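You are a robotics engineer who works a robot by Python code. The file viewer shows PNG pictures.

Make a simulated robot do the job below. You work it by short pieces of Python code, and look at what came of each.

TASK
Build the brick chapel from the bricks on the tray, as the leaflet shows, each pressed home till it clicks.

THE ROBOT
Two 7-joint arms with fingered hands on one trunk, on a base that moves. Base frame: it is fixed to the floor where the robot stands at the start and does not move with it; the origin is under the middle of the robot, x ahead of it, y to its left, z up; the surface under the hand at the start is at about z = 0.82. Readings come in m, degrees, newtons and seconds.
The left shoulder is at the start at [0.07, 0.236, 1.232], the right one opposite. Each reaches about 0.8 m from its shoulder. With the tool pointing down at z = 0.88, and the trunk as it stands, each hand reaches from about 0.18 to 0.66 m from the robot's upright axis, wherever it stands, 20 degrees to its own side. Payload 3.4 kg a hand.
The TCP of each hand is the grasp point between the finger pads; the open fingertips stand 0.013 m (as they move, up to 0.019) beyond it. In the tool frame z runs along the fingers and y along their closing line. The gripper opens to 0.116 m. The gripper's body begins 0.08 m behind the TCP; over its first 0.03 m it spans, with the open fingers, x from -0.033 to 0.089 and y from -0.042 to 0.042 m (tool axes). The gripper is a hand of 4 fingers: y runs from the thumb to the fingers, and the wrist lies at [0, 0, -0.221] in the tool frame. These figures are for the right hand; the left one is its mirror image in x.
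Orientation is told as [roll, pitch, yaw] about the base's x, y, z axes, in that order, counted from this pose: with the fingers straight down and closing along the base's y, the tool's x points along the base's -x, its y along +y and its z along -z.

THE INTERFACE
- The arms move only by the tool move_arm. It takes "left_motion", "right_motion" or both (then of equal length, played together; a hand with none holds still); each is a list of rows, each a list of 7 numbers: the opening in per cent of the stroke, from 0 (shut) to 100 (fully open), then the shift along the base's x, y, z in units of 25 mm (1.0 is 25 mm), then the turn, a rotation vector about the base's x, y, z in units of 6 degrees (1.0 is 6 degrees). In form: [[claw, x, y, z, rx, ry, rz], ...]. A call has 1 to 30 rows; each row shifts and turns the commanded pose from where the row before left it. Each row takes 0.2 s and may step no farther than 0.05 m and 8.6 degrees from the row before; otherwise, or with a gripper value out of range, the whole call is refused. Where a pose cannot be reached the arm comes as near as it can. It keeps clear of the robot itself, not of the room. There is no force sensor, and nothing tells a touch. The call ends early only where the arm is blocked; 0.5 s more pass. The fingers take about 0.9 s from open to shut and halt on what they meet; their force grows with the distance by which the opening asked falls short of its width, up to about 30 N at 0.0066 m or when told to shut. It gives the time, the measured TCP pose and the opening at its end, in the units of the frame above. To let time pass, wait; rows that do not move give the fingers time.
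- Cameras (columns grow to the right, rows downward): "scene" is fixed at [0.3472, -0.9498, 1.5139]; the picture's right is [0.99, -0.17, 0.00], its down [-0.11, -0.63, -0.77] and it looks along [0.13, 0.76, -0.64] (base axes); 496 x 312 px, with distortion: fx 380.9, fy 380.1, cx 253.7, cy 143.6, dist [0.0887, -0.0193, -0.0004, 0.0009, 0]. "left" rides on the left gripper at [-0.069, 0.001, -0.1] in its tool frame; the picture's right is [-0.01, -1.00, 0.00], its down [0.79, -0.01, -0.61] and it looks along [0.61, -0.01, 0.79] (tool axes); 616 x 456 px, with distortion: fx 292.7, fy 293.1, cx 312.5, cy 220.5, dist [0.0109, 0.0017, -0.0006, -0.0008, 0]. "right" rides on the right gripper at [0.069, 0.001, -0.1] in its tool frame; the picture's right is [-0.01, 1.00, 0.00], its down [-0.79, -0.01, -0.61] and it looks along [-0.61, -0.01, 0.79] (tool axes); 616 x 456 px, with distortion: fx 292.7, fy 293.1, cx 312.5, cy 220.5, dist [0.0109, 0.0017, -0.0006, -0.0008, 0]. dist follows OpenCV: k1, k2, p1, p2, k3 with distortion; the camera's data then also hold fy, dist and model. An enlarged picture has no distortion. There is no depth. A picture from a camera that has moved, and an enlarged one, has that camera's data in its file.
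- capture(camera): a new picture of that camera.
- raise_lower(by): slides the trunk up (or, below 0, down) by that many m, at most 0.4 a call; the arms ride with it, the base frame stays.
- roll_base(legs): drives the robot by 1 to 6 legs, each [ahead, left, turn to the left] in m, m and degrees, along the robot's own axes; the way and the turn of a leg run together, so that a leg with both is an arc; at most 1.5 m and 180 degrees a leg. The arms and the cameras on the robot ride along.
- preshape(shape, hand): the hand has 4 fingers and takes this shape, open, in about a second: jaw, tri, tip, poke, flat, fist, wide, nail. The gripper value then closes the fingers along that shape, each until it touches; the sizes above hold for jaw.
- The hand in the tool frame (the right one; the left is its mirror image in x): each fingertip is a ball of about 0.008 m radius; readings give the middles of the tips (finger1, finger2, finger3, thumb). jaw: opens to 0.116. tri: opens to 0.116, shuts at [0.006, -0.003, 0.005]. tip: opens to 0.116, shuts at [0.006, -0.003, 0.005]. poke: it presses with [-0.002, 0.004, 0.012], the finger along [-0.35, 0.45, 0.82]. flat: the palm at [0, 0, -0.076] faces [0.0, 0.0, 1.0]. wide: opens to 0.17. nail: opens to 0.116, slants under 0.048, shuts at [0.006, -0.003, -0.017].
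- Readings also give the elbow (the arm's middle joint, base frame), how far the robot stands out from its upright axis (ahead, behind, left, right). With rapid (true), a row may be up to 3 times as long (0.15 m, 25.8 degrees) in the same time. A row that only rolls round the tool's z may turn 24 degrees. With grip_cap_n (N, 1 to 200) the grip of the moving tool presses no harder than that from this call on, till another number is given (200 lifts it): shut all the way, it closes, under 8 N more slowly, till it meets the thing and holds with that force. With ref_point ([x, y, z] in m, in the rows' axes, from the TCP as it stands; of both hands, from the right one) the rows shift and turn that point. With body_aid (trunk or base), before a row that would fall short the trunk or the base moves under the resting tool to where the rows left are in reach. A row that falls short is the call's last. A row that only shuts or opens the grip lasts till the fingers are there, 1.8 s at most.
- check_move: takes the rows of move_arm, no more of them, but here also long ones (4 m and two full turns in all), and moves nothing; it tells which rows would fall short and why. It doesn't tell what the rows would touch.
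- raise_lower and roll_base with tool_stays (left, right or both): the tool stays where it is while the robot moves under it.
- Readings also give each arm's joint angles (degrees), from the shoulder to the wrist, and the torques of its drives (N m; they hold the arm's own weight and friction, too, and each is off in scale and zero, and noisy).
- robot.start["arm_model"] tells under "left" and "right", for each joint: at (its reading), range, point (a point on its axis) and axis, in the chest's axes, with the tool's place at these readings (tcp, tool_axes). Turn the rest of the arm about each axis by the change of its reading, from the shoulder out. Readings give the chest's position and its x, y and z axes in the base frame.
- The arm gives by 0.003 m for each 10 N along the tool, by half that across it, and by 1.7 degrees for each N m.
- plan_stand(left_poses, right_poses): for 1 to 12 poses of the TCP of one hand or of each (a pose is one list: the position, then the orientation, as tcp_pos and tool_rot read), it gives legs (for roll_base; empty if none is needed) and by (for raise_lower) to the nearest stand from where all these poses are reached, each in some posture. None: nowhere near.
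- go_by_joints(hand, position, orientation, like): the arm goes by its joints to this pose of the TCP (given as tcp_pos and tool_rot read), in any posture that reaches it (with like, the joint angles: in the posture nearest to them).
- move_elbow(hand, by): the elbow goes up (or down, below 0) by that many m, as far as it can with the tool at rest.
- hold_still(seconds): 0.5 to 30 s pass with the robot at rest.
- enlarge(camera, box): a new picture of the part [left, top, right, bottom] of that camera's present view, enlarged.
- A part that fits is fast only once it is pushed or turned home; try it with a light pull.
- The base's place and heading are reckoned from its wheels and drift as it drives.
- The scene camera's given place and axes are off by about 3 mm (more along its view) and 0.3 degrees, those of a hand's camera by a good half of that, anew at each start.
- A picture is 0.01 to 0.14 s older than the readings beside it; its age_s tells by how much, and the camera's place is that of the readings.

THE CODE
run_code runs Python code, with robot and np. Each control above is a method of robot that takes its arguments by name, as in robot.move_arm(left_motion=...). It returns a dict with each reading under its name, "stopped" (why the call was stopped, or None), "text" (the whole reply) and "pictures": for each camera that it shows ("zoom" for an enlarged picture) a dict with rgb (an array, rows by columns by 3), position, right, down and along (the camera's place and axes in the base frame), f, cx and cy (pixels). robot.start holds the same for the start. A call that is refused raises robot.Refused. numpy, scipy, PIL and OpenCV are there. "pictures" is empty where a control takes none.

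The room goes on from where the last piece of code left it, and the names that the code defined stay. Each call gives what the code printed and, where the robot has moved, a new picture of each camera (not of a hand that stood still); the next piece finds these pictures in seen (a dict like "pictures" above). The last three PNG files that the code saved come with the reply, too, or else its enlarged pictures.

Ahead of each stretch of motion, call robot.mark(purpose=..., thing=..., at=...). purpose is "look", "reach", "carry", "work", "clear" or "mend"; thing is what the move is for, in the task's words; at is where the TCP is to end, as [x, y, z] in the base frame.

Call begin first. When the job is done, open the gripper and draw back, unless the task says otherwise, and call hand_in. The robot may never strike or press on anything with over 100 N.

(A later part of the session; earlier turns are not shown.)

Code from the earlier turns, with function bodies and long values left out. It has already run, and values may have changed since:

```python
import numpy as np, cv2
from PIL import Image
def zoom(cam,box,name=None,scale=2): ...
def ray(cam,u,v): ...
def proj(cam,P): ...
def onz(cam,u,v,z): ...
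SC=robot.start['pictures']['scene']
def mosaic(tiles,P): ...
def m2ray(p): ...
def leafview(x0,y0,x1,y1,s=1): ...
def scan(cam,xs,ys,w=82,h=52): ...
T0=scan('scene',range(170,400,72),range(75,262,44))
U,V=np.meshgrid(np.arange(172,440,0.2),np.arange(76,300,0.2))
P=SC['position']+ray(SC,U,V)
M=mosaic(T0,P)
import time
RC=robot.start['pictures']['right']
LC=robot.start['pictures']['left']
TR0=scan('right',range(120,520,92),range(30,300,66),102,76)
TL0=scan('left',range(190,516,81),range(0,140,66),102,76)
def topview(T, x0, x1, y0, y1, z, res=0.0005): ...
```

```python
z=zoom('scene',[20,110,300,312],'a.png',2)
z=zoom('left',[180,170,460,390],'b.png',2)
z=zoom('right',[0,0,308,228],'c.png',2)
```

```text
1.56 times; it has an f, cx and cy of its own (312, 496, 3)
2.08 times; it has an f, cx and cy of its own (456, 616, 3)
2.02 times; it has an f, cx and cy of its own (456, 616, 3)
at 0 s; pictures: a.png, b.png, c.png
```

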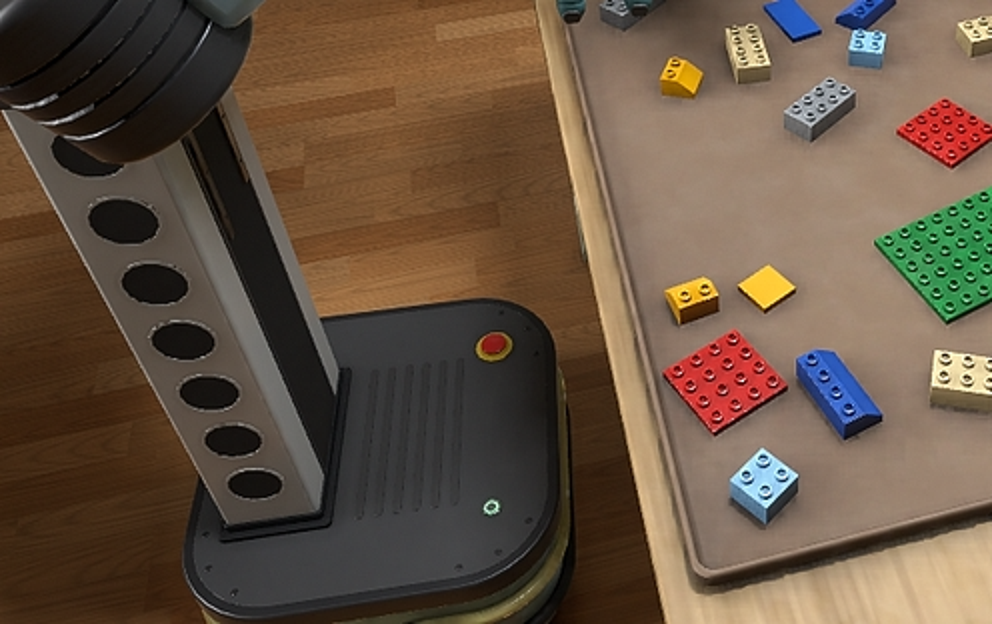

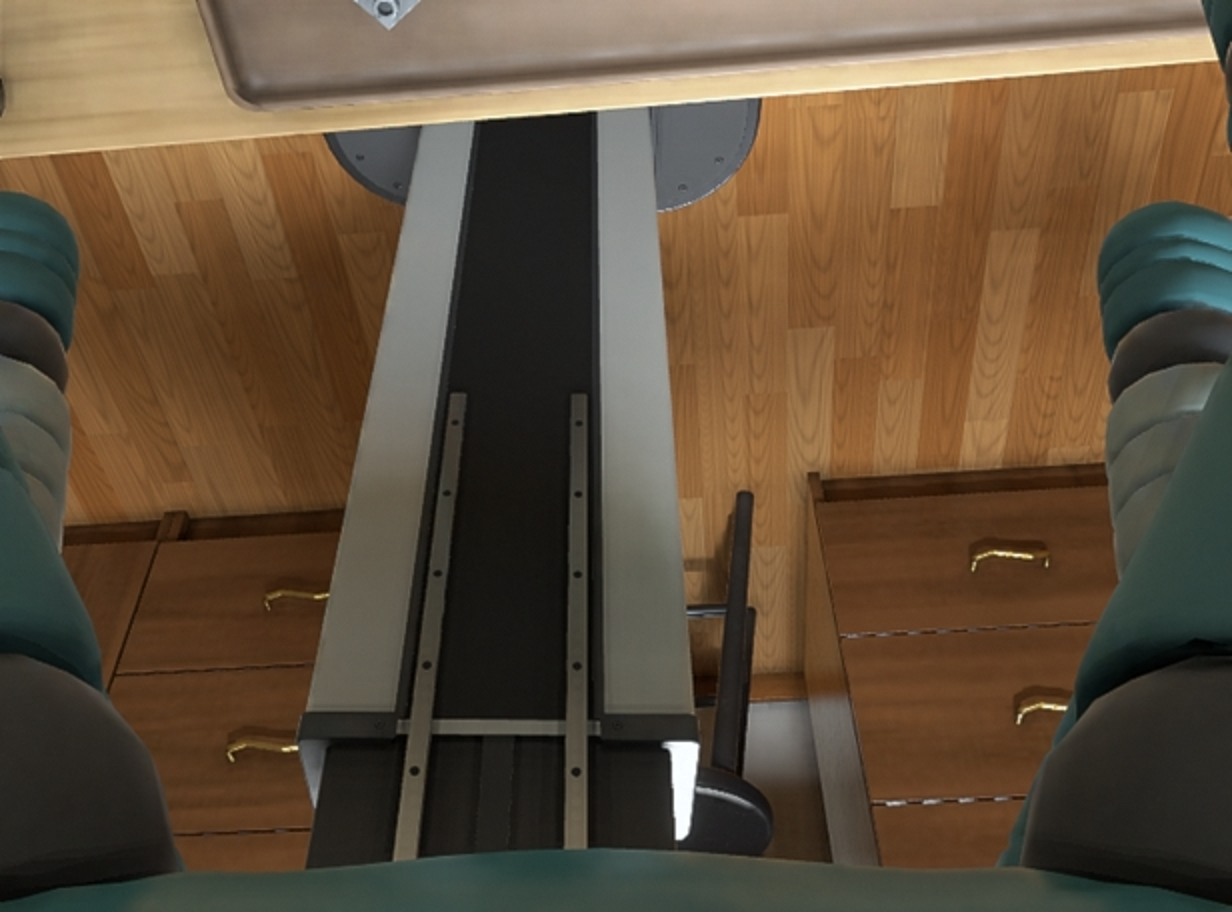

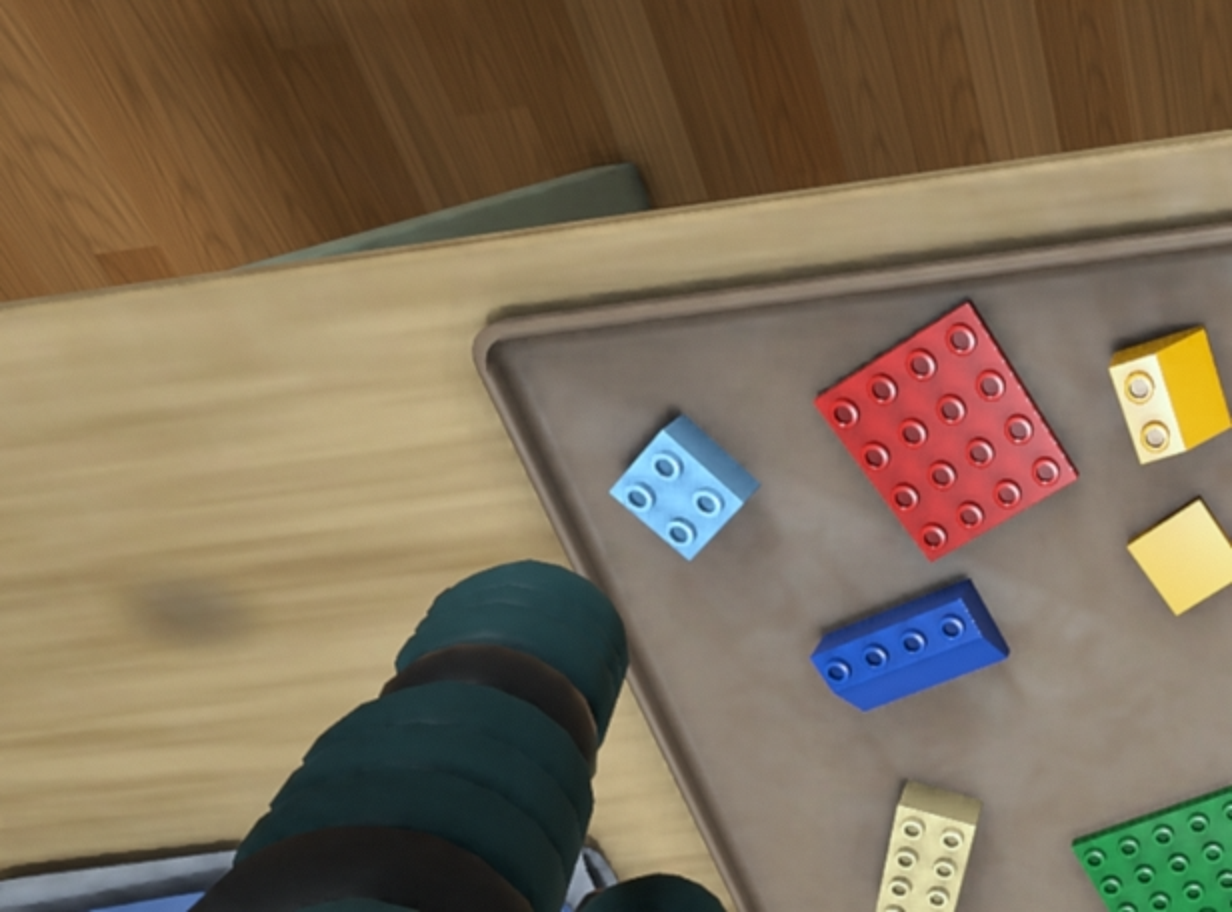

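```python
def zoom_at(cam,camdata,P,k=6):
    W,Hh=(496,312) if cam=='scene' else (616,456)
    u,v=proj(camdata,P);w=W/k;h=Hh/k
    x0=int(round(np.clip(u-w/2,0,W-w-1)));y0=int(round(np.clip(v-h/2,0,Hh-h-1)))
    return robot.enlarge(camera=cam,box=[x0,y0,x0+int(round(w)),y0+int(round(h))])['pictures']['zoom']
def save(im,name,s=1):
    im=Image.fromarray(im)
    if s!=1: im=im.resize((int(im.width*s),int(im.height*s)),Image.BICUBIC)
    im.save(name)
a=zoom_at('scene',SC,[0.45,-0.45,0.83]);save(a['rgb'],'a.png',2.5)
b=zoom_at('left',LC,[0.43,-0.08,0.83]);save(b['rgb'],'b.png',2)
c=zoom_at('right',RC,[0.41,-0.38,0.83]);save(c['rgb'],'c.png',2)
```

```text
at 0 s; pictures: a.png, b.png, c.png
```

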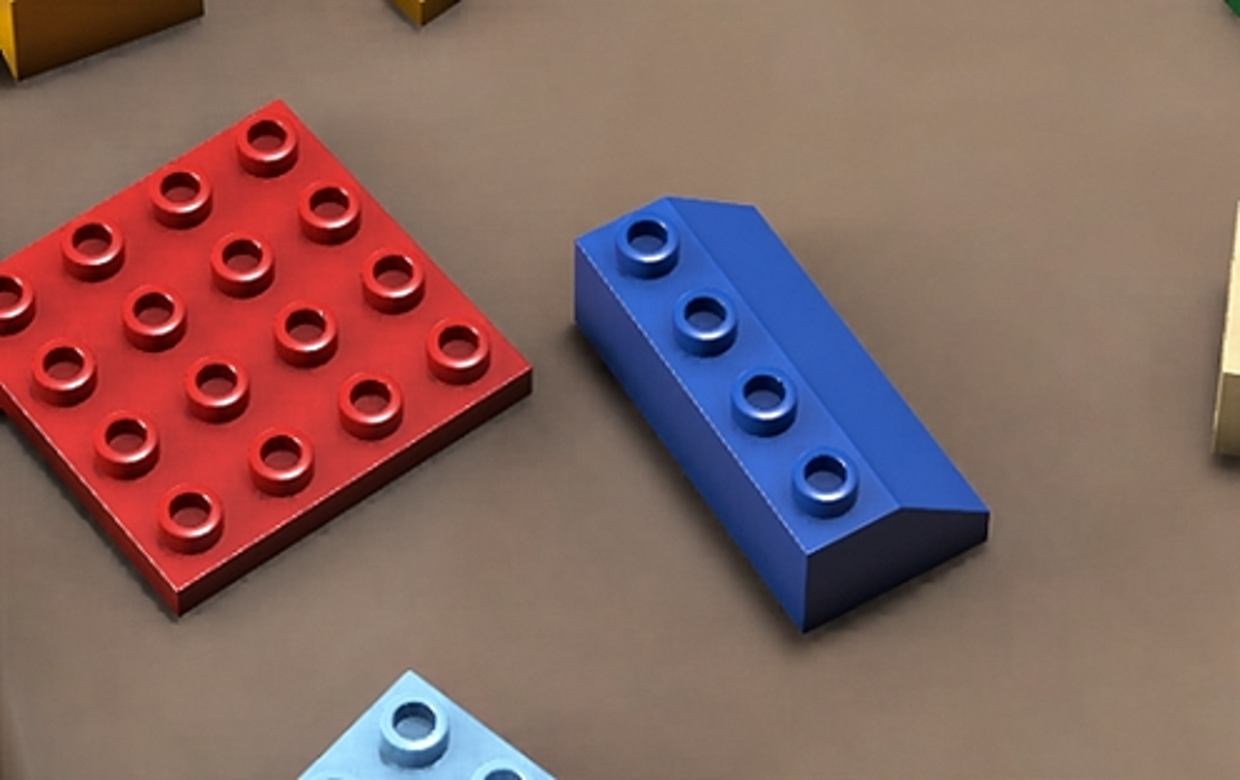

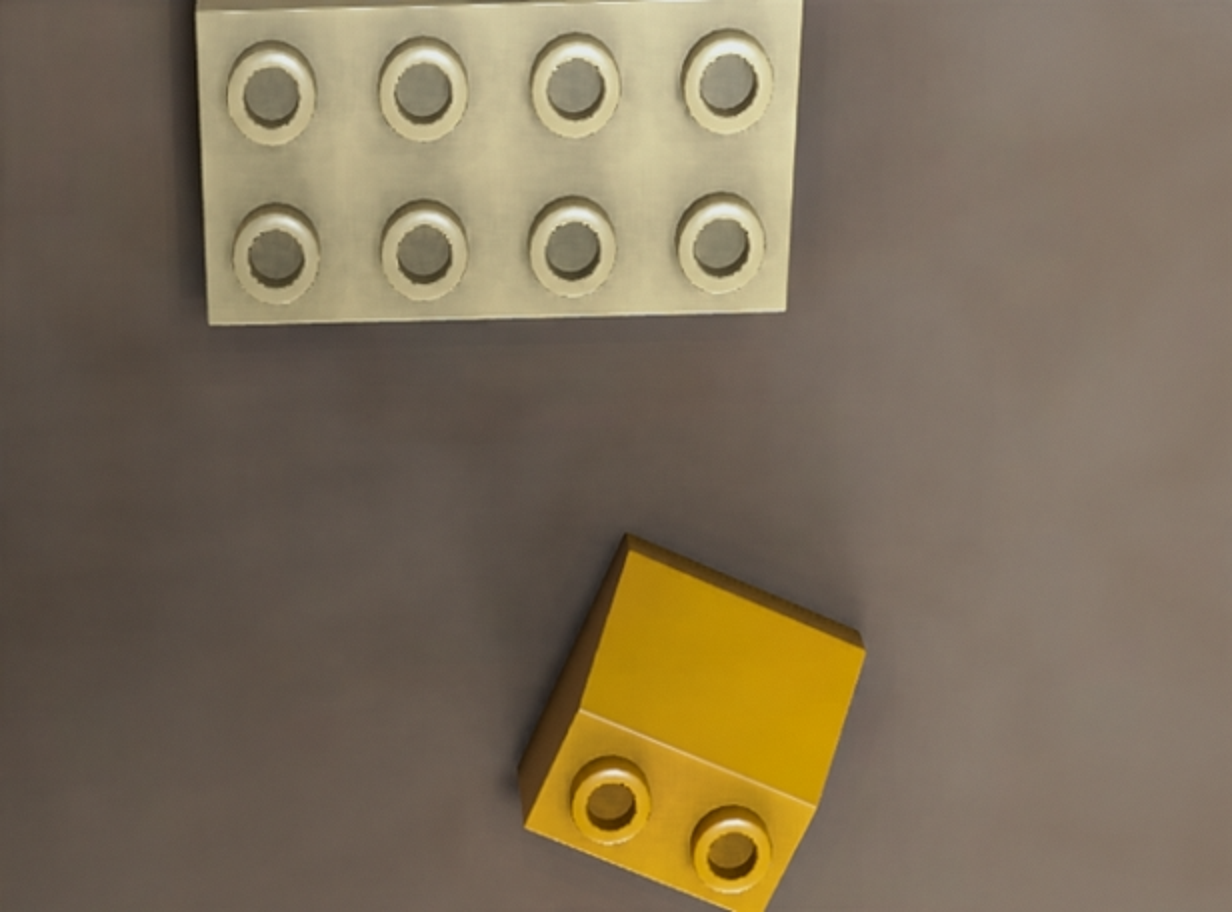

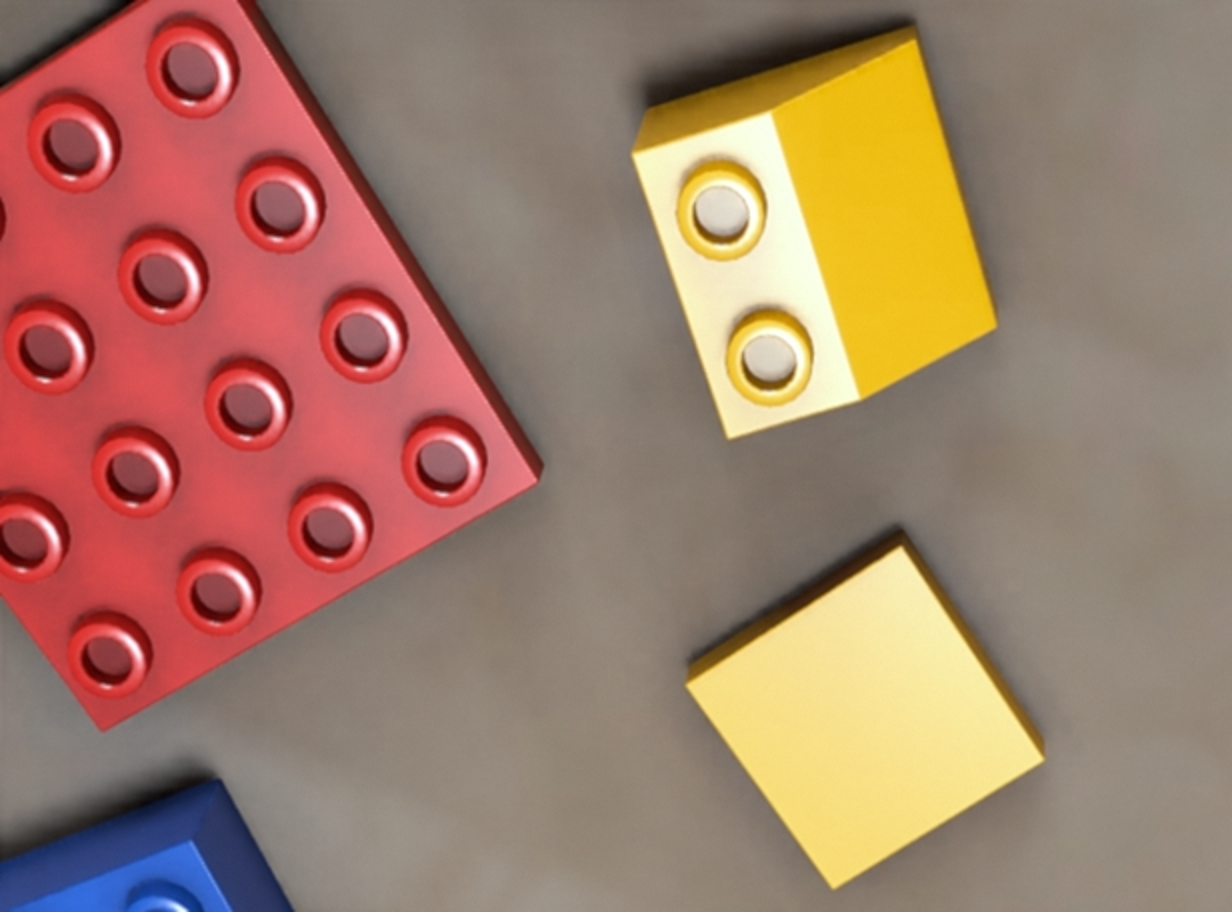

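```python
from scipy.spatial.transform import Rotation as Rot
from scipy.optimize import least_squares
from scipy import ndimage as ndi
G=dict(p=0.016,gap=0.0003,H=0.0192,h=0.0064,sr=0.0047,hr=0.003,sh=0.0040,lip=0.0064)
def Rz(a): return Rot.from_euler('z',a,degrees=True).as_matrix()
def T4(R=np.eye(3),t=(0,0,0)):
    T=np.eye(4);T[:3,:3]=R;T[:3,3]=t;return T
def Txy(x,y,z,yaw): return T4(Rz(yaw),(x,y,z))
def tf(T,P): return np.asarray(P)@T[:3,:3].T+T[:3,3]
def inv(T): return np.linalg.inv(T)
def dT(v): return T4(Rot.from_rotvec(v[3:6]).as_matrix(),v[:3])
def yawof(T): return np.degrees(np.arctan2(T[1,0],T[0,0]))
def show(T): 
    e=Rot.from_matrix(T[:3,:3]).as_euler('xyz',degrees=True)
    return '[%.2f %.2f %.2f]mm rpy[%.2f %.2f %.2f]'%(*(T[:3,3]*1000),*e)
# kinds: (nx,ny,type) ; x is the long way; slope falls toward -y, studs on +y row
def geom(kind,G=G):
    nx,ny,ty=kind;p=G['p'];a=(nx*p-G['gap'])/2;b=(ny*p-G['gap'])/2
    H=G['h'] if ty in('plate','tile') else G['H']
    if ty=='slope': prof=[(-b,0),(b,0),(b,H),(0,H),(-b,G['lip'])]
    else: prof=[(-b,0),(b,0),(b,H),(-b,H)]
    studs=[((i-(nx-1)/2)*p,(j-(ny-1)/2)*p) for i in range(nx) for j in range(ny) if ty!='tile' and (ty!='slope' or j==ny-1)]
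    return a,b,H,prof,np.array(studs).reshape(-1,2)
def model(kind,G=G):
    a,b,H,prof,studs=geom(kind,G);nx,ny,ty=kind
    P=[];Tn=[];C=[]
    def line(A,B,c,n):
        A=np.array(A,float);B=np.array(B,float);s=(np.arange(n)+0.5)/n
        P.append(A+(B-A)*s[:,None]);Tn.append(np.tile((B-A)/np.linalg.norm(B-A),(n,1)));C.append(np.full(n,c))
    for k,(y,z) in enumerate(prof):
        y2,z2=prof[(k+1)%len(prof)]
        if ty=='arch' and z==0:
            line((-a,y,z),(-0.016,y,z),1,8);line((0.016,y,z),(a,y,z),1,8)
        else: line((-a,y,z),(a,y,z),1 if z==0 else 0,nx*10)
        for s in(-a,a):
            vert=abs(y-y2)<1e-6
            n=(10 if H>0.01 and abs(z-z2)>0.01 else 3) if vert else (10 if ty=='slope' and z+z2>0 else ny*10)
            line((s,y,z),(s,y2,z2),2 if vert else (1 if z==0 and z2==0 else 0),n)
    th=np.arange(16)*2*np.pi/16+0.1
    for sx,sy in studs:
        P.append(np.stack([sx+G['hr']*np.cos(th),sy+G['hr']*np.sin(th),np.full(16,H+G['sh'])],1));Tn.append(np.stack([-np.sin(th),np.cos(th),0*th],1));C.append(np.full(16,3))
    return np.concatenate(P),np.concatenate(Tn),np.concatenate(C)
def solids(kind,G=G,e=0.00025):
    a,b,H,prof,studs=geom(kind,G)
    pl=[(1,0,0,a-e),(-1,0,0,a-e)]
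    for k,(y,z) in enumerate(prof):
        y2,z2=prof[(k+1)%len(prof)];n=np.array([z2-z,-(y2-y)]);n=n/np.linalg.norm(n)
        pl.append((0,n[0],n[1],n[0]*y+n[1]*z-e))
    return np.array(pl),studs,H
def occluded(Pw,cpos,parts,caps=()):
    occ=np.zeros(len(Pw),bool)
    for kind,T in parts:
        Ti=inv(T);P=tf(Ti,Pw);c=tf(Ti,cpos);D=c-P
        pl,studs,H=solids(kind)
        # quick bound
        rad=np.hypot(kind[0],kind[1])*0.008+0.015
        t=np.clip(((np.array([0,0,H/2])-P)*D).sum(1)/(D*D).sum(1),0,1)
        near=np.where((np.linalg.norm(P+t[:,None]*D-[0,0,H/2],axis=1)<rad)&~occ)[0]
        if len(near)==0: continue
        P=P[near];D=D[near]
        num=pl[:,3]-P@pl[:,:3].T;den=D@pl[:,:3].T;den=np.where(abs(den)<1e-12,1e-12,den)
        tt=num/den
        t0=np.maximum(np.where(den<0,tt,-1e9).max(1),0);t1=np.minimum(np.where(den>0,tt,1e9).min(1),1)
        o=t0<t1
        if len(studs):
            dz=np.where(abs(D[:,2])<1e-9,1e-9,D[:,2])
            ta=(H-P[:,2])/dz;tb=(H+G['sh']-0.0003-P[:,2])/dz
            lo=np.maximum(np.minimum(ta,tb),0);hi=np.minimum(np.maximum(ta,tb),1)
            rel=studs[None]-P[:,None,:2]
            ts=(rel*D[:,None,:2]).sum(2)/np.maximum((D[:,:2]**2).sum(1),1e-12)[:,None]
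            ts=np.clip(ts,lo[:,None],hi[:,None])
            d=np.linalg.norm(rel-ts[...,None]*D[:,None,:2],axis=2)
            o|=(lo<hi)&(d<G['sr']+0.0005).any(1)
        occ[near]|=o
    for A,B,r in caps:
        for s in np.linspace(0,1,max(2,int(np.linalg.norm(B-A)/0.004))):
            q=A+(B-A)*s;D=cpos-Pw
            t=np.clip(((q-Pw)*D).sum(1)/(D*D).sum(1),0,1)
            occ|=np.linalg.norm(Pw+t[:,None]*D-q,axis=1)<r
    return occ
def camT(c):
    M=np.stack([c['right'],c['down'],c['along']],1);U_,_,Vt=np.linalg.svd(M)
    return T4(U_@Vt,c['position'])
def withT(c,T):
    d=dict(c);d['right']=T[:3,0];d['down']=T[:3,1];d['along']=T[:3,2];d['position']=T[:3,3];return d
def prep(c,sig):
    key='_s%.1f'%sig
    if key not in c:
        im=np.sqrt(c['rgb'].astype(np.float32)/255+0.01)
        c[key]=cv2.GaussianBlur(im,(0,0),sig)
    return c[key]
def samp(im,uv):
    sh=uv.shape[:-1];u=uv.reshape(-1,2)
    return np.stack([ndi.map_coordinates(im[...,k],[u[:,1],u[:,0]],order=1,mode='nearest') for k in range(3)],-1).reshape(sh+(3,))
def visible(c,kind,T,others=(),caps=(),classes=None):
    P,Tn,C=model(kind);Pw=tf(T,P);uv=proj(c,Pw);h,w=c['rgb'].shape[:2]
    ok=(uv[:,0]>4)&(uv[:,0]<w-5)&(uv[:,1]>4)&(uv[:,1]<h-5)&((Pw-c['position'])@c['along']>0.02)
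    if classes is not None: ok&=np.isin(C,classes)
    idx=np.where(ok)[0]
    if len(idx): idx=idx[~occluded(Pw[idx],np.asarray(c['position']),[(kind,T)]+list(others),caps)]
    return idx,P[idx],Tn[idx],C[idx]
def normals(c,T,P,Tn):
    uv=proj(c,tf(T,P));t=proj(c,tf(T,P+Tn*1e-4))-uv;t/=np.linalg.norm(t,axis=1,keepdims=True)+1e-12
    return uv,t,np.stack([-t[:,1],t[:,0]],1)
def search(c,T,P,Tn,rmm,sig=1.0):
    uv,t,n=normals(c,T,P,Tn)
    ppm=c['f']/((tf(T,P)-c['position'])@c['along'])/1000
    R=max(2.5,rmm*np.median(ppm));st=0.5 if R<12 else 1.0
    s=np.arange(-np.ceil(R)-1,np.ceil(R)+1.01,st)
    im=prep(c,sig)
    pr=sum(samp(im,uv[:,None]+s[None,:,None]*n[:,None]+k*t[:,None]) for k in(-1.2,0,1.2))/3
    g=np.linalg.norm(pr[:,2:]-pr[:,:-2],axis=2)/(2*st);s=s[1:-1]
    pk=np.zeros_like(g,bool);pk[:,1:-1]=(g[:,1:-1]>=g[:,2:])&(g[:,1:-1]>g[:,:-2])
    sc=np.where(pk,g*np.exp(-0.5*(s/(0.8*R))**2),0)
    k=np.clip(sc.argmax(1),1,len(s)-2);i=np.arange(len(k))
    a,b,d=g[i,k-1],g[i,k],g[i,k+1]
    off=s[k]+st*np.clip(0.5*(a-d)/np.where(abs(a-2*b+d)<1e-9,-1e-9,a-2*b+d),-1,1)
    w=np.clip((b-0.004)/0.015,0,1)*(sc.max(1)>0)
    return uv+off[:,None]*n,n,w,ppm
def overlay(c,items,s=2,caps=(),extra=()):
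    im=cv2.resize(c['rgb'],None,fx=s,fy=s,interpolation=cv2.INTER_CUBIC)
    for k,(kind,T) in enumerate(items):
        idx,P,Tn,C=visible(c,kind,T,[x for j,x in enumerate(items) if j!=k]+list(extra),caps)
        for u in proj(c,tf(T,P)):
            cv2.circle(im,(int(((u[0]+0.5)*s-0.5)*16),int(((u[1]+0.5)*s-0.5)*16)),20,(255,0,255),-1,cv2.LINE_AA,4)
    return im
def coarse(cs,kind,T,rng=0.010,yr=8,others=(),caps=(),zr=0,step=0.001,ys=2):
    best=(-1,T)
    data=[]
    for c in cs:
        idx,P,Tn,C=visible(c,kind,T,others,caps)
        if len(P)>400: sel=np.random.RandomState(0).choice(len(P),400,replace=False);P=P[sel];Tn=Tn[sel]
        if len(P)<10: continue
        ppm=c['f']/((T[:3,3]-c['position'])@c['along'])/1000
        im=prep(c,round(max(1.0,0.45*ppm*step*1000),1))
        gx=cv2.Sobel(im,cv2.CV_32F,1,0);gy=cv2.Sobel(im,cv2.CV_32F,0,1)
        data.append((c,P,Tn,gx,gy))
    g=np.arange(-rng,rng+1e-9,step);zz=np.arange(-zr,zr+1e-9,step) if zr else [0]
    D=np.stack(np.meshgrid(g,g,zz,indexing='ij'),-1).reshape(-1,3)
    for y in np.arange(-yr,yr+.1,ys):
        T2=T@T4(Rz(y));sc=np.zeros(len(D))
        for c,P,Tn,gx,gy in data:
            uv,t,n=normals(c,T2,P,Tn)
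            q=np.round(proj(c,tf(T2,P)[None]+D[:,None])).astype(int);h,w=gx.shape[:2]
            u=q[...,0].clip(0,w-1);v=q[...,1].clip(0,h-1)
            gn=np.linalg.norm(gx[v,u]*n[None,:,0:1]+gy[v,u]*n[None,:,1:2],axis=2)
            gt=np.linalg.norm(gx[v,u]*t[None,:,0:1]+gy[v,u]*t[None,:,1:2],axis=2)
            sc+=(np.sqrt(gn)-np.sqrt(gt)).mean(1)
        k=sc.argmax()
        if sc[k]>best[0]: T3=T2.copy();T3[:3,3]+=D[k];best=(sc[k],T3)
    return best[1]
CW={0:1.0,1:0.4,2:0.8,3:1.0}
def fit(cs,items,T,dof=(0,1,5),others=(),caps=(),sched=(1.5,1.0,0.6,0.4,0.4),prior=None,classes=None):
    # items: list of (kind, Trel) that ride with T
    for rmm in sched:
        obs=[]
        for c in cs:
            for k,(kind,Tr) in enumerate(items):
                oth=[(k2,T@t2) for j,(k2,t2) in enumerate(items) if j!=k]+list(others)
                idx,P,Tn,C=visible(c,kind,T@Tr,oth,caps,classes)
                if len(P)<3: continue
                q,n,w,ppm=search(c,T@Tr,P,Tn,rmm)
                obs.append((c,tf(Tr,P),q,n,w*np.array([CW[x] for x in C]),ppm))
        def mk(x):
            v=np.zeros(6);v[list(dof)]=x;v[:3]*=1e-3;v[3:]*=np.pi/180;return T@dT(v)
        def res(x):
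            T2=mk(x)
            r=[((proj(c,tf(T2,P))-q)*n).sum(1)/ppm*w for c,P,q,n,w,ppm in obs]
            return np.concatenate(r+[x*0.01])
        s=least_squares(res,np.zeros(len(dof)),loss='cauchy',f_scale=max(0.1,rmm*0.25))
        T=mk(s.x)
    r=res(np.zeros(len(dof)))[:-len(dof)];w=np.concatenate([o[4] for o in obs]);e=abs(r[w>0.3]/w[w>0.3])
    return T,dict(n=len(w),good=int((e<0.25).sum()),med=round(float(np.median(e)),3))
B24=(4,2,'brick');B22=(2,2,'brick');B14=(4,1,'brick');AR=(4,1,'arch');P44=(4,4,'plate');BASE=(10,6,'plate');S24=(4,2,'slope');S22=(2,2,'slope');T24=(4,2,'tile');T22=(2,2,'tile')
z0=0.822
parts={'base':(BASE,(0.62,-0.336,19)),'g1':(B24,(0.365,0.04,44)),'g2':(B24,(0.515,-0.16,39)),'g3':(B24,(0.675,0.075,0)),
'arch':(AR,(0.715,0.005,-50)),'ta':(B24,(0.70,-0.085,9)),'tb':(B24,(0.467,-0.07,91)),'tc':(B24,(0.57,-0.465,-20)),'td':(B24,(0.738,-0.49,60)),
'brown':(B14,(0.738,-0.27,50)),'t22':(B22,(0.748,-0.367,35)),'lb1':(B22,(0.572,-0.09,-18)),'lb2':(B22,(0.65,-0.52,3)),'lb3':(B22,(0.41,-0.525,40)),
'r1':(P44,(0.622,-0.204,33)),'r2':(P44,(0.397,-0.435,27)),'s1':(S24,(0.592,-0.022,45)),'s2':(S24,(0.474,-0.46,110)),'bt':(T24,(0.517,-0.014,108)),
'o1':(S22,(0.402,-0.096,68)),'o2':(S22,(0.385,-0.36,-165)),'ot':(T22,(0.438,-0.355,32))}
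KIND={k:v[0] for k,v in parts.items()}
POSE={k:Txy(v[1][0],v[1][1],z0,v[1][2]) for k,v in parts.items()}
ZS={k:zoom_at('scene',SC,POSE[k][:3,3]+[0,0,0.01],6 if k!='base' else 5.5) for k in parts}
t=time.time();ims=[]
for k in parts:
    oth=[(KIND[j],POSE[j]) for j in parts if j!=k]
    T=coarse([ZS[k]],KIND[k],POSE[k],0.012,10,oth)
    T,info=fit([ZS[k]],[(KIND[k],np.eye(4))],T,others=oth)
    POSE[k]=T;print(k,show(T),info)
    o=overlay(ZS[k],[(KIND[k],T)],1.5);ims.append(o[90:378,222:522])
print(time.time()-t)
def grid(ims,n):
    ims=list(ims)+[np.zeros_like(ims[0])]*((-len(ims))%n)
    return np.vstack([np.hstack(ims[i:i+n]) for i in range(0,len(ims),n)])
save(grid(ims,6),'a.png')
```

```text
base [622.15 -332.07 822.00]mm rpy[0.00 0.00 21.35] {'n': 1417, 'good': 1002, 'med': 0.162}
g1 [365.75 35.41 822.00]mm rpy[0.00 0.00 45.05] {'n': 310, 'good': 152, 'med': 0.235}
g2 [518.08 -156.65 822.00]mm rpy[0.00 0.00 40.27] {'n': 323, 'good': 211, 'med': 0.176}
g3 [677.36 83.11 822.00]mm rpy[0.00 0.00 -2.37] {'n': 315, 'good': 173, 'med': 0.217}
arch [725.94 10.99 822.00]mm rpy[0.00 0.00 -49.45] {'n': 197, 'good': 55, 'med': 0.286}
ta [704.64 -73.95 822.00]mm rpy[0.00 0.00 10.26] {'n': 314, 'good': 188, 'med': 0.214}
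tb [466.61 -66.03 822.00]mm rpy[0.00 0.00 91.58] {'n': 330, 'good': 199, 'med': 0.218}
tc [569.77 -465.95 822.00]mm rpy[0.00 0.00 -19.80] {'n': 331, 'good': 262, 'med': 0.139}
td [742.05 -485.15 822.00]mm rpy[0.00 0.00 59.23] {'n': 333, 'good': 248, 'med': 0.171}
brown [743.73 -266.08 822.00]mm rpy[0.00 0.00 50.42] {'n': 241, 'good': 151, 'med': 0.143}
t22 [749.74 -362.44 822.00]mm rpy[0.00 0.00 34.96] {'n': 207, 'good': 116, 'med': 0.136}
lb1 [579.22 -77.85 822.00]mm rpy[0.00 0.00 -20.00] {'n': 206, 'good': 123, 'med': 0.191}
lb2 [653.01 -512.60 822.00]mm rpy[0.00 0.00 4.50] {'n': 214, 'good': 173, 'med': 0.137}
lb3 [409.97 -521.31 822.00]mm rpy[0.00 0.00 39.47] {'n': 214, 'good': 196, 'med': 0.113}
r1 [624.26 -198.49 822.00]mm rpy[0.00 0.00 33.93] {'n': 485, 'good': 296, 'med': 0.2}
r2 [396.30 -430.21 822.00]mm rpy[0.00 0.00 27.87] {'n': 505, 'good': 375, 'med': 0.162}
s1 [594.37 -29.39 822.00]mm rpy[0.00 0.00 44.09] {'n': 234, 'good': 86, 'med': 0.123}
s2 [473.11 -455.29 822.00]mm rpy[0.00 0.00 110.62] {'n': 307, 'good': 219, 'med': 0.151}
bt [519.21 -9.19 822.00]mm rpy[0.00 0.00 107.88] {'n': 189, 'good': 81, 'med': 0.269}
o1 [401.63 -92.32 822.00]mm rpy[0.00 0.00 69.17] {'n': 183, 'good': 93, 'med': 0.246}
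o2 [381.69 -353.29 822.00]mm rpy[0.00 0.00 -164.57] {'n': 191, 'good': 130, 'med': 0.177}
ot [438.80 -350.77 822.00]mm rpy[0.00 0.00 32.05] {'n': 129, 'good': 95, 'med': 0.17}
27.401389122009277
at 0 s; pictures: a.png
```

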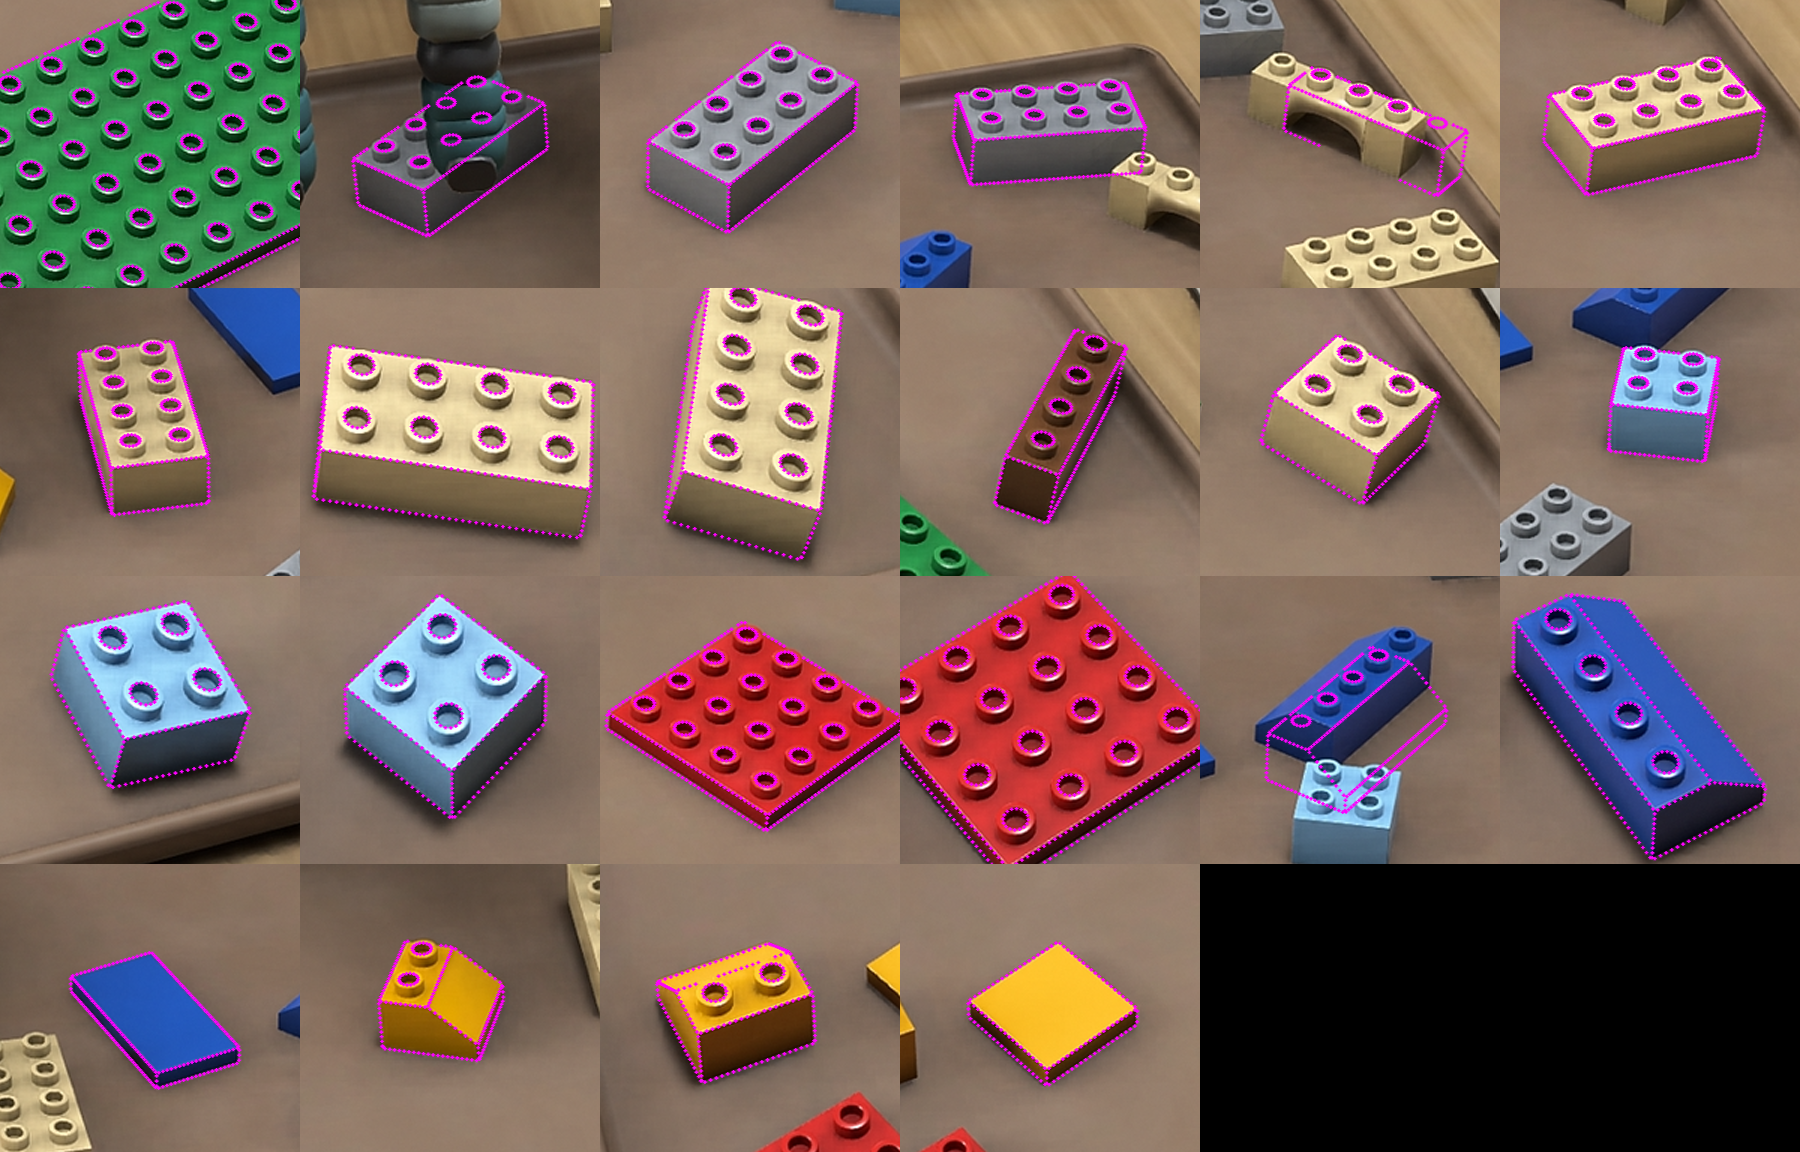

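```python
POSE['arch']=POSE['arch']@T4(t=(-0.016,0,0));POSE['s1']=Txy(0.594,-0.012,z0,-136)
def oth(k): return [(KIND[j],POSE[j]) for j in POSE if j!=k]
for k in['arch','s1']:
    T=coarse([ZS[k]],KIND[k],POSE[k],0.012 if k=='s1' else 0.004,6,oth(k))
    POSE[k],info=fit([ZS[k]],[(KIND[k],np.eye(4))],T,others=oth(k));print(k,show(POSE[k]),info)
ZR={k:zoom_at('right',RC,POSE[k][:3,3]+[0,0,0.01],6 if k!='base' else 4.5) for k in ['base','g2','tc','td','brown','t22','lb2','lb3','r1','r2','s2','o1','o2','ot']}
ZL={k:zoom_at('left',LC,POSE[k][:3,3]+[0,0,0.01],5) for k in ['g1','g2','tb','bt','o1','r2','ot']}
views=[('scene',k,ZS[k]) for k in ZS if k!='g1']+[('right',k,ZR[k]) for k in ZR]+[('left',k,ZL[k]) for k in ZL]
PV={}
for cam,k,c in views:
    if cam=='scene': PV[cam,k]=POSE[k];continue
    T=coarse([c],KIND[k],POSE[k],0.007,2,oth(k))
    T,info=fit([c],[(KIND[k],np.eye(4))],T,others=oth(k));PV[cam,k]=T
    print(cam,k,np.round((T[:3,3]-POSE[k][:3,3])*1000,1),round(yawof(T)-yawof(POSE[k]),2),info)
```

```text
arch [715.24 22.62 822.00]mm rpy[0.00 0.00 -48.14] {'n': 196, 'good': 93, 'med': 0.229}
s1 [594.23 -7.27 822.00]mm rpy[0.00 0.00 -135.67] {'n': 289, 'good': 218, 'med': 0.143}
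right base [ 5.9 -0.9  0. ] -0.06 {'n': 1426, 'good': 630, 'med': 0.315}
right g2 [5.1 2.4 0. ] -0.2 {'n': 335, 'good': 246, 'med': 0.139}
right tc [ 6.3 -3.4  0. ] 0.02 {'n': 333, 'good': 170, 'med': 0.238}
right td [-4.  4.  0.] -0.06 {'n': 320, 'good': 61, 'med': 0.302}
right brown [ 4.6 -5.3  0. ] -0.07 {'n': 230, 'good': 108, 'med': 0.183}
right t22 [ 6.  -3.9  0. ] -0.05 {'n': 202, 'good': 46, 'med': 0.391}
right lb2 [ 8.2 -4.5  0. ] -0.67 {'n': 206, 'good': 156, 'med': 0.162}
right lb3 [ 3.8 -4.   0. ] 0.31 {'n': 217, 'good': 195, 'med': 0.128}
right r1 [6.9 1.4 0. ] 0.11 {'n': 493, 'good': 285, 'med': 0.205}
right r2 [ 3.3 -2.2  0. ] -0.08 {'n': 506, 'good': 314, 'med': 0.168}
right s2 [ 4.5 -2.9  0. ] -0.0 {'n': 307, 'good': 224, 'med': 0.061}
right o1 [3.  3.4 0. ] -0.86 {'n': 197, 'good': 153, 'med': 0.124}
right o2 [ 2.8 -1.1  0. ] 0.03 {'n': 189, 'good': 164, 'med': 0.045}
right ot [ 4.  -1.2  0. ] -0.04 {'n': 130, 'good': 113, 'med': 0.048}
left g1 [-3.2  3.2  0. ] -0.23 {'n': 339, 'good': 303, 'med': 0.064}
left g2 [-1.8  0.6  0. ] -0.06 {'n': 328, 'good': 312, 'med': 0.097}
left tb [-2.5  1.7  0. ] 0.38 {'n': 314, 'good': 310, 'med': 0.041}
left bt [-2.3  2.2  0. ] -0.0 {'n': 190, 'good': 159, 'med': 0.16}
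left o1 [-3.   1.3  0. ] -1.02 {'n': 189, 'good': 154, 'med': 0.058}
left r2 [-3.1 -3.2  0. ] 0.08 {'n': 493, 'good': 372, 'med': 0.103}
left ot [-2.5 -2.1  0. ] -0.02 {'n': 129, 'good': 118, 'med': 0.042}
at 0 s; pictures: 127_zoom.png, 128_zoom.png, 129_zoom.png
```

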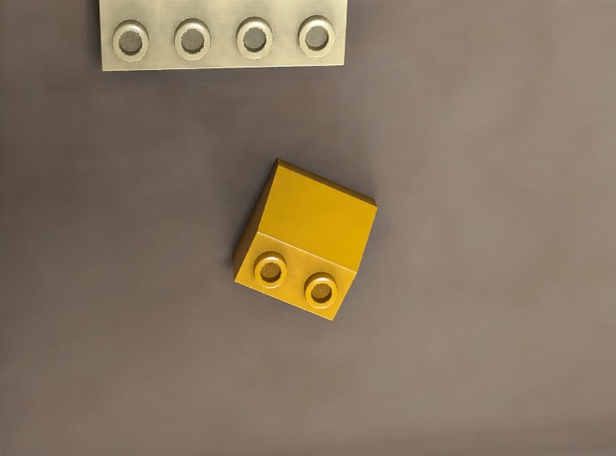

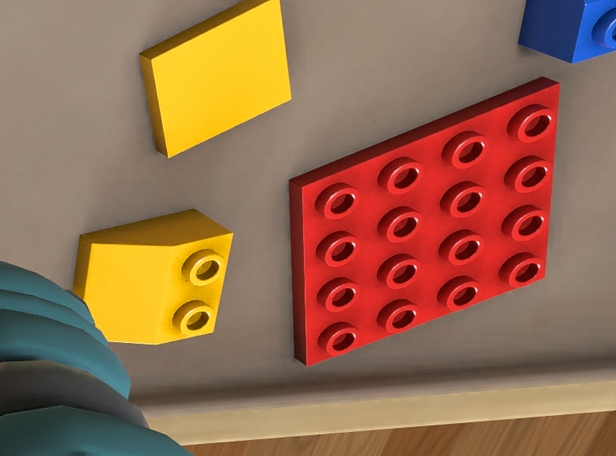

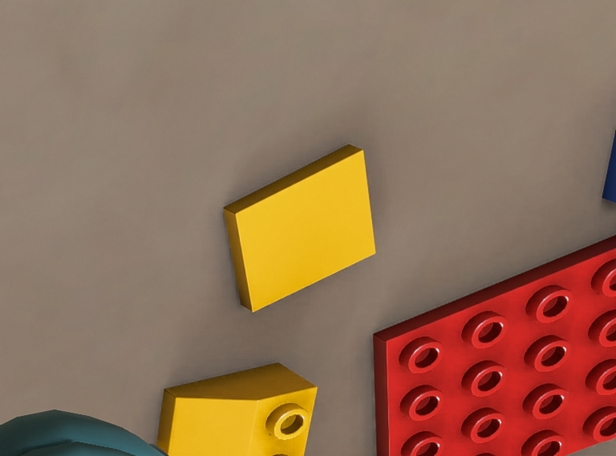

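```python
views=[v for v in views if not(v[0]=='right' and v[1] in('td','t22'))]
names=list(POSE);cams=['scene','right','left'];gk=['p','gap','H','h','sh','hr','lip']
CO={c:np.zeros(6) for c in cams}
def corr(c,cam): return withT(c,camT(c)@dT(CO[cam]))
import scipy.sparse
for it,rmm in enumerate([0.8,0.8,0.5,0.4]):
    obs=[]
    for cam,k,c in views:
        c2,T=(c,PV[cam,k]) if it==0 else (corr(c,cam),POSE[k])
        idx,P,Tn,C=visible(c2,KIND[k],T,oth(k))
        q,n,w,ppm=search(c2,T,P,Tn,rmm)
        obs.append((cam,k,c,camT(c),idx,q,n,w*np.array([CW[x] for x in C]),ppm))
    x0=np.concatenate([[z0*1000],[G[g]*1000 for g in gk]]+[CO[c]*1000 for c in cams]+[[POSE[k][0,3]*1000,POSE[k][1,3]*1000,yawof(POSE[k])] for k in names])
    def unpack(x):
        g=dict(G);g.update({k:x[1+i]/1000 for i,k in enumerate(gk)})
        co={c:x[8+6*i:14+6*i]/1000 for i,c in enumerate(cams)}
        ps={k:Txy(x[26+3*i]/1000,x[27+3*i]/1000,x[0]/1000,x[28+3*i]) for i,k in enumerate(names)}
        return g,co,ps
    mc={}
    def res(x):
        g,co,ps=unpack(x);r=[]
        for cam,k,c,Tc,idx,q,n,w,ppm in obs:
            key=(KIND[k],tuple(x[1:8]))
            if key not in mc: mc[key]=model(KIND[k],g)[0]
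            r.append(((proj(withT(c,Tc@dT(co[cam])),tf(ps[k],mc[key][idx]))-q)*n).sum(1)/ppm*w)
        for c in cams: r.append(co[c]*1000/(np.array([3,3,5,5,5,5])*(1 if c=='scene' else 0.55))*0.15)
        return np.concatenate(r)
    s=least_squares(res,x0,loss='cauchy',f_scale=0.2,max_nfev=25,diff_step=None)
    g,CO,POSE=unpack(s.x);G.update(g);z0=s.x[0]/1000
    print(it,round(z0,4),{k:round(v*1000,2) for k,v in G.items()},np.median(abs(s.fun[s.fun!=0])))
print({c:np.round(CO[c]*1000,1) for c in cams})
for k in names: print(k,show(POSE[k]))
save(np.hstack([overlay(corr(ZR['r2'],'right'),[(KIND[k],POSE[k]) for k in['r2','o2','ot']],1.5),overlay(corr(ZL['tb'],'left'),[(KIND[k],POSE[k]) for k in['tb','o1','bt']],1.5)]),'a.png')
```

```text
0 0.8254 {'p': np.float64(15.97), 'gap': np.float64(0.49), 'H': np.float64(18.8), 'h': np.float64(5.9), 'sr': 4.7, 'hr': np.float64(2.86), 'sh': np.float64(4.18), 'lip': np.float64(6.78)} 0.058304321708499626
1 0.8254 {'p': np.float64(15.97), 'gap': np.float64(0.52), 'H': np.float64(18.78), 'h': np.float64(5.9), 'sr': 4.7, 'hr': np.float64(2.86), 'sh': np.float64(4.2), 'lip': np.float64(6.76)} 0.05396632870814334
2 0.8254 {'p': np.float64(15.97), 'gap': np.float64(0.52), 'H': np.float64(18.77), 'h': np.float64(5.9), 'sr': 4.7, 'hr': np.float64(2.86), 'sh': np.float64(4.2), 'lip': np.float64(6.76)} 0.05336585835942892
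3 0.8254 {'p': np.float64(15.97), 'gap': np.float64(0.52), 'H': np.float64(18.78), 'h': np.float64(5.9), 'sr': 4.7, 'hr': np.float64(2.86), 'sh': np.float64(4.2), 'lip': np.float64(6.76)} 0.05340343133042752
{'scene': array([ 2. , -1.5, -3. ,  1.8, -2.8,  1.7]), 'right': array([ 1. , -1.3,  0.9,  4.4,  1.2,  1.4]), 'left': array([ 0.9,  0.2, -1. ,  1.8, -2.8, -1.5])}
base [621.68 -331.42 825.38]mm rpy[0.00 0.00 21.28]
g1 [364.87 38.57 825.38]mm rpy[0.00 0.00 44.87]
g2 [517.63 -155.01 825.38]mm rpy[0.00 0.00 40.11]
g3 [676.69 85.50 825.38]mm rpy[0.00 0.00 -2.42]
arch [714.94 24.51 825.38]mm rpy[0.00 0.00 -48.34]
ta [704.02 -72.44 825.38]mm rpy[0.00 0.00 10.16]
tb [465.84 -63.85 825.38]mm rpy[0.00 0.00 91.95]
tc [569.24 -465.54 825.38]mm rpy[0.00 0.00 -19.82]
td [741.29 -484.94 825.38]mm rpy[0.00 0.00 59.27]
brown [743.11 -265.20 825.38]mm rpy[0.00 0.00 50.39]
t22 [749.24 -362.06 825.38]mm rpy[0.00 0.00 34.90]
lb1 [578.61 -76.00 825.38]mm rpy[0.00 0.00 -20.15]
lb2 [652.49 -512.41 825.38]mm rpy[0.00 0.00 4.22]
lb3 [409.48 -520.97 825.38]mm rpy[0.00 0.00 39.57]
r1 [623.93 -197.42 825.38]mm rpy[0.00 0.00 33.90]
r2 [395.67 -429.53 825.38]mm rpy[0.00 0.00 27.88]
s1 [593.87 -5.19 825.38]mm rpy[0.00 0.00 -135.69]
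s2 [472.56 -454.79 825.38]mm rpy[0.00 0.00 110.58]
bt [518.41 -6.83 825.38]mm rpy[0.00 0.00 107.90]
o1 [400.93 -90.26 825.38]mm rpy[0.00 0.00 68.26]
o2 [380.88 -352.45 825.38]mm rpy[0.00 0.00 -164.46]
ot [438.30 -349.97 825.38]mm rpy[0.00 0.00 31.97]
at 0 s; pictures: a.png
```

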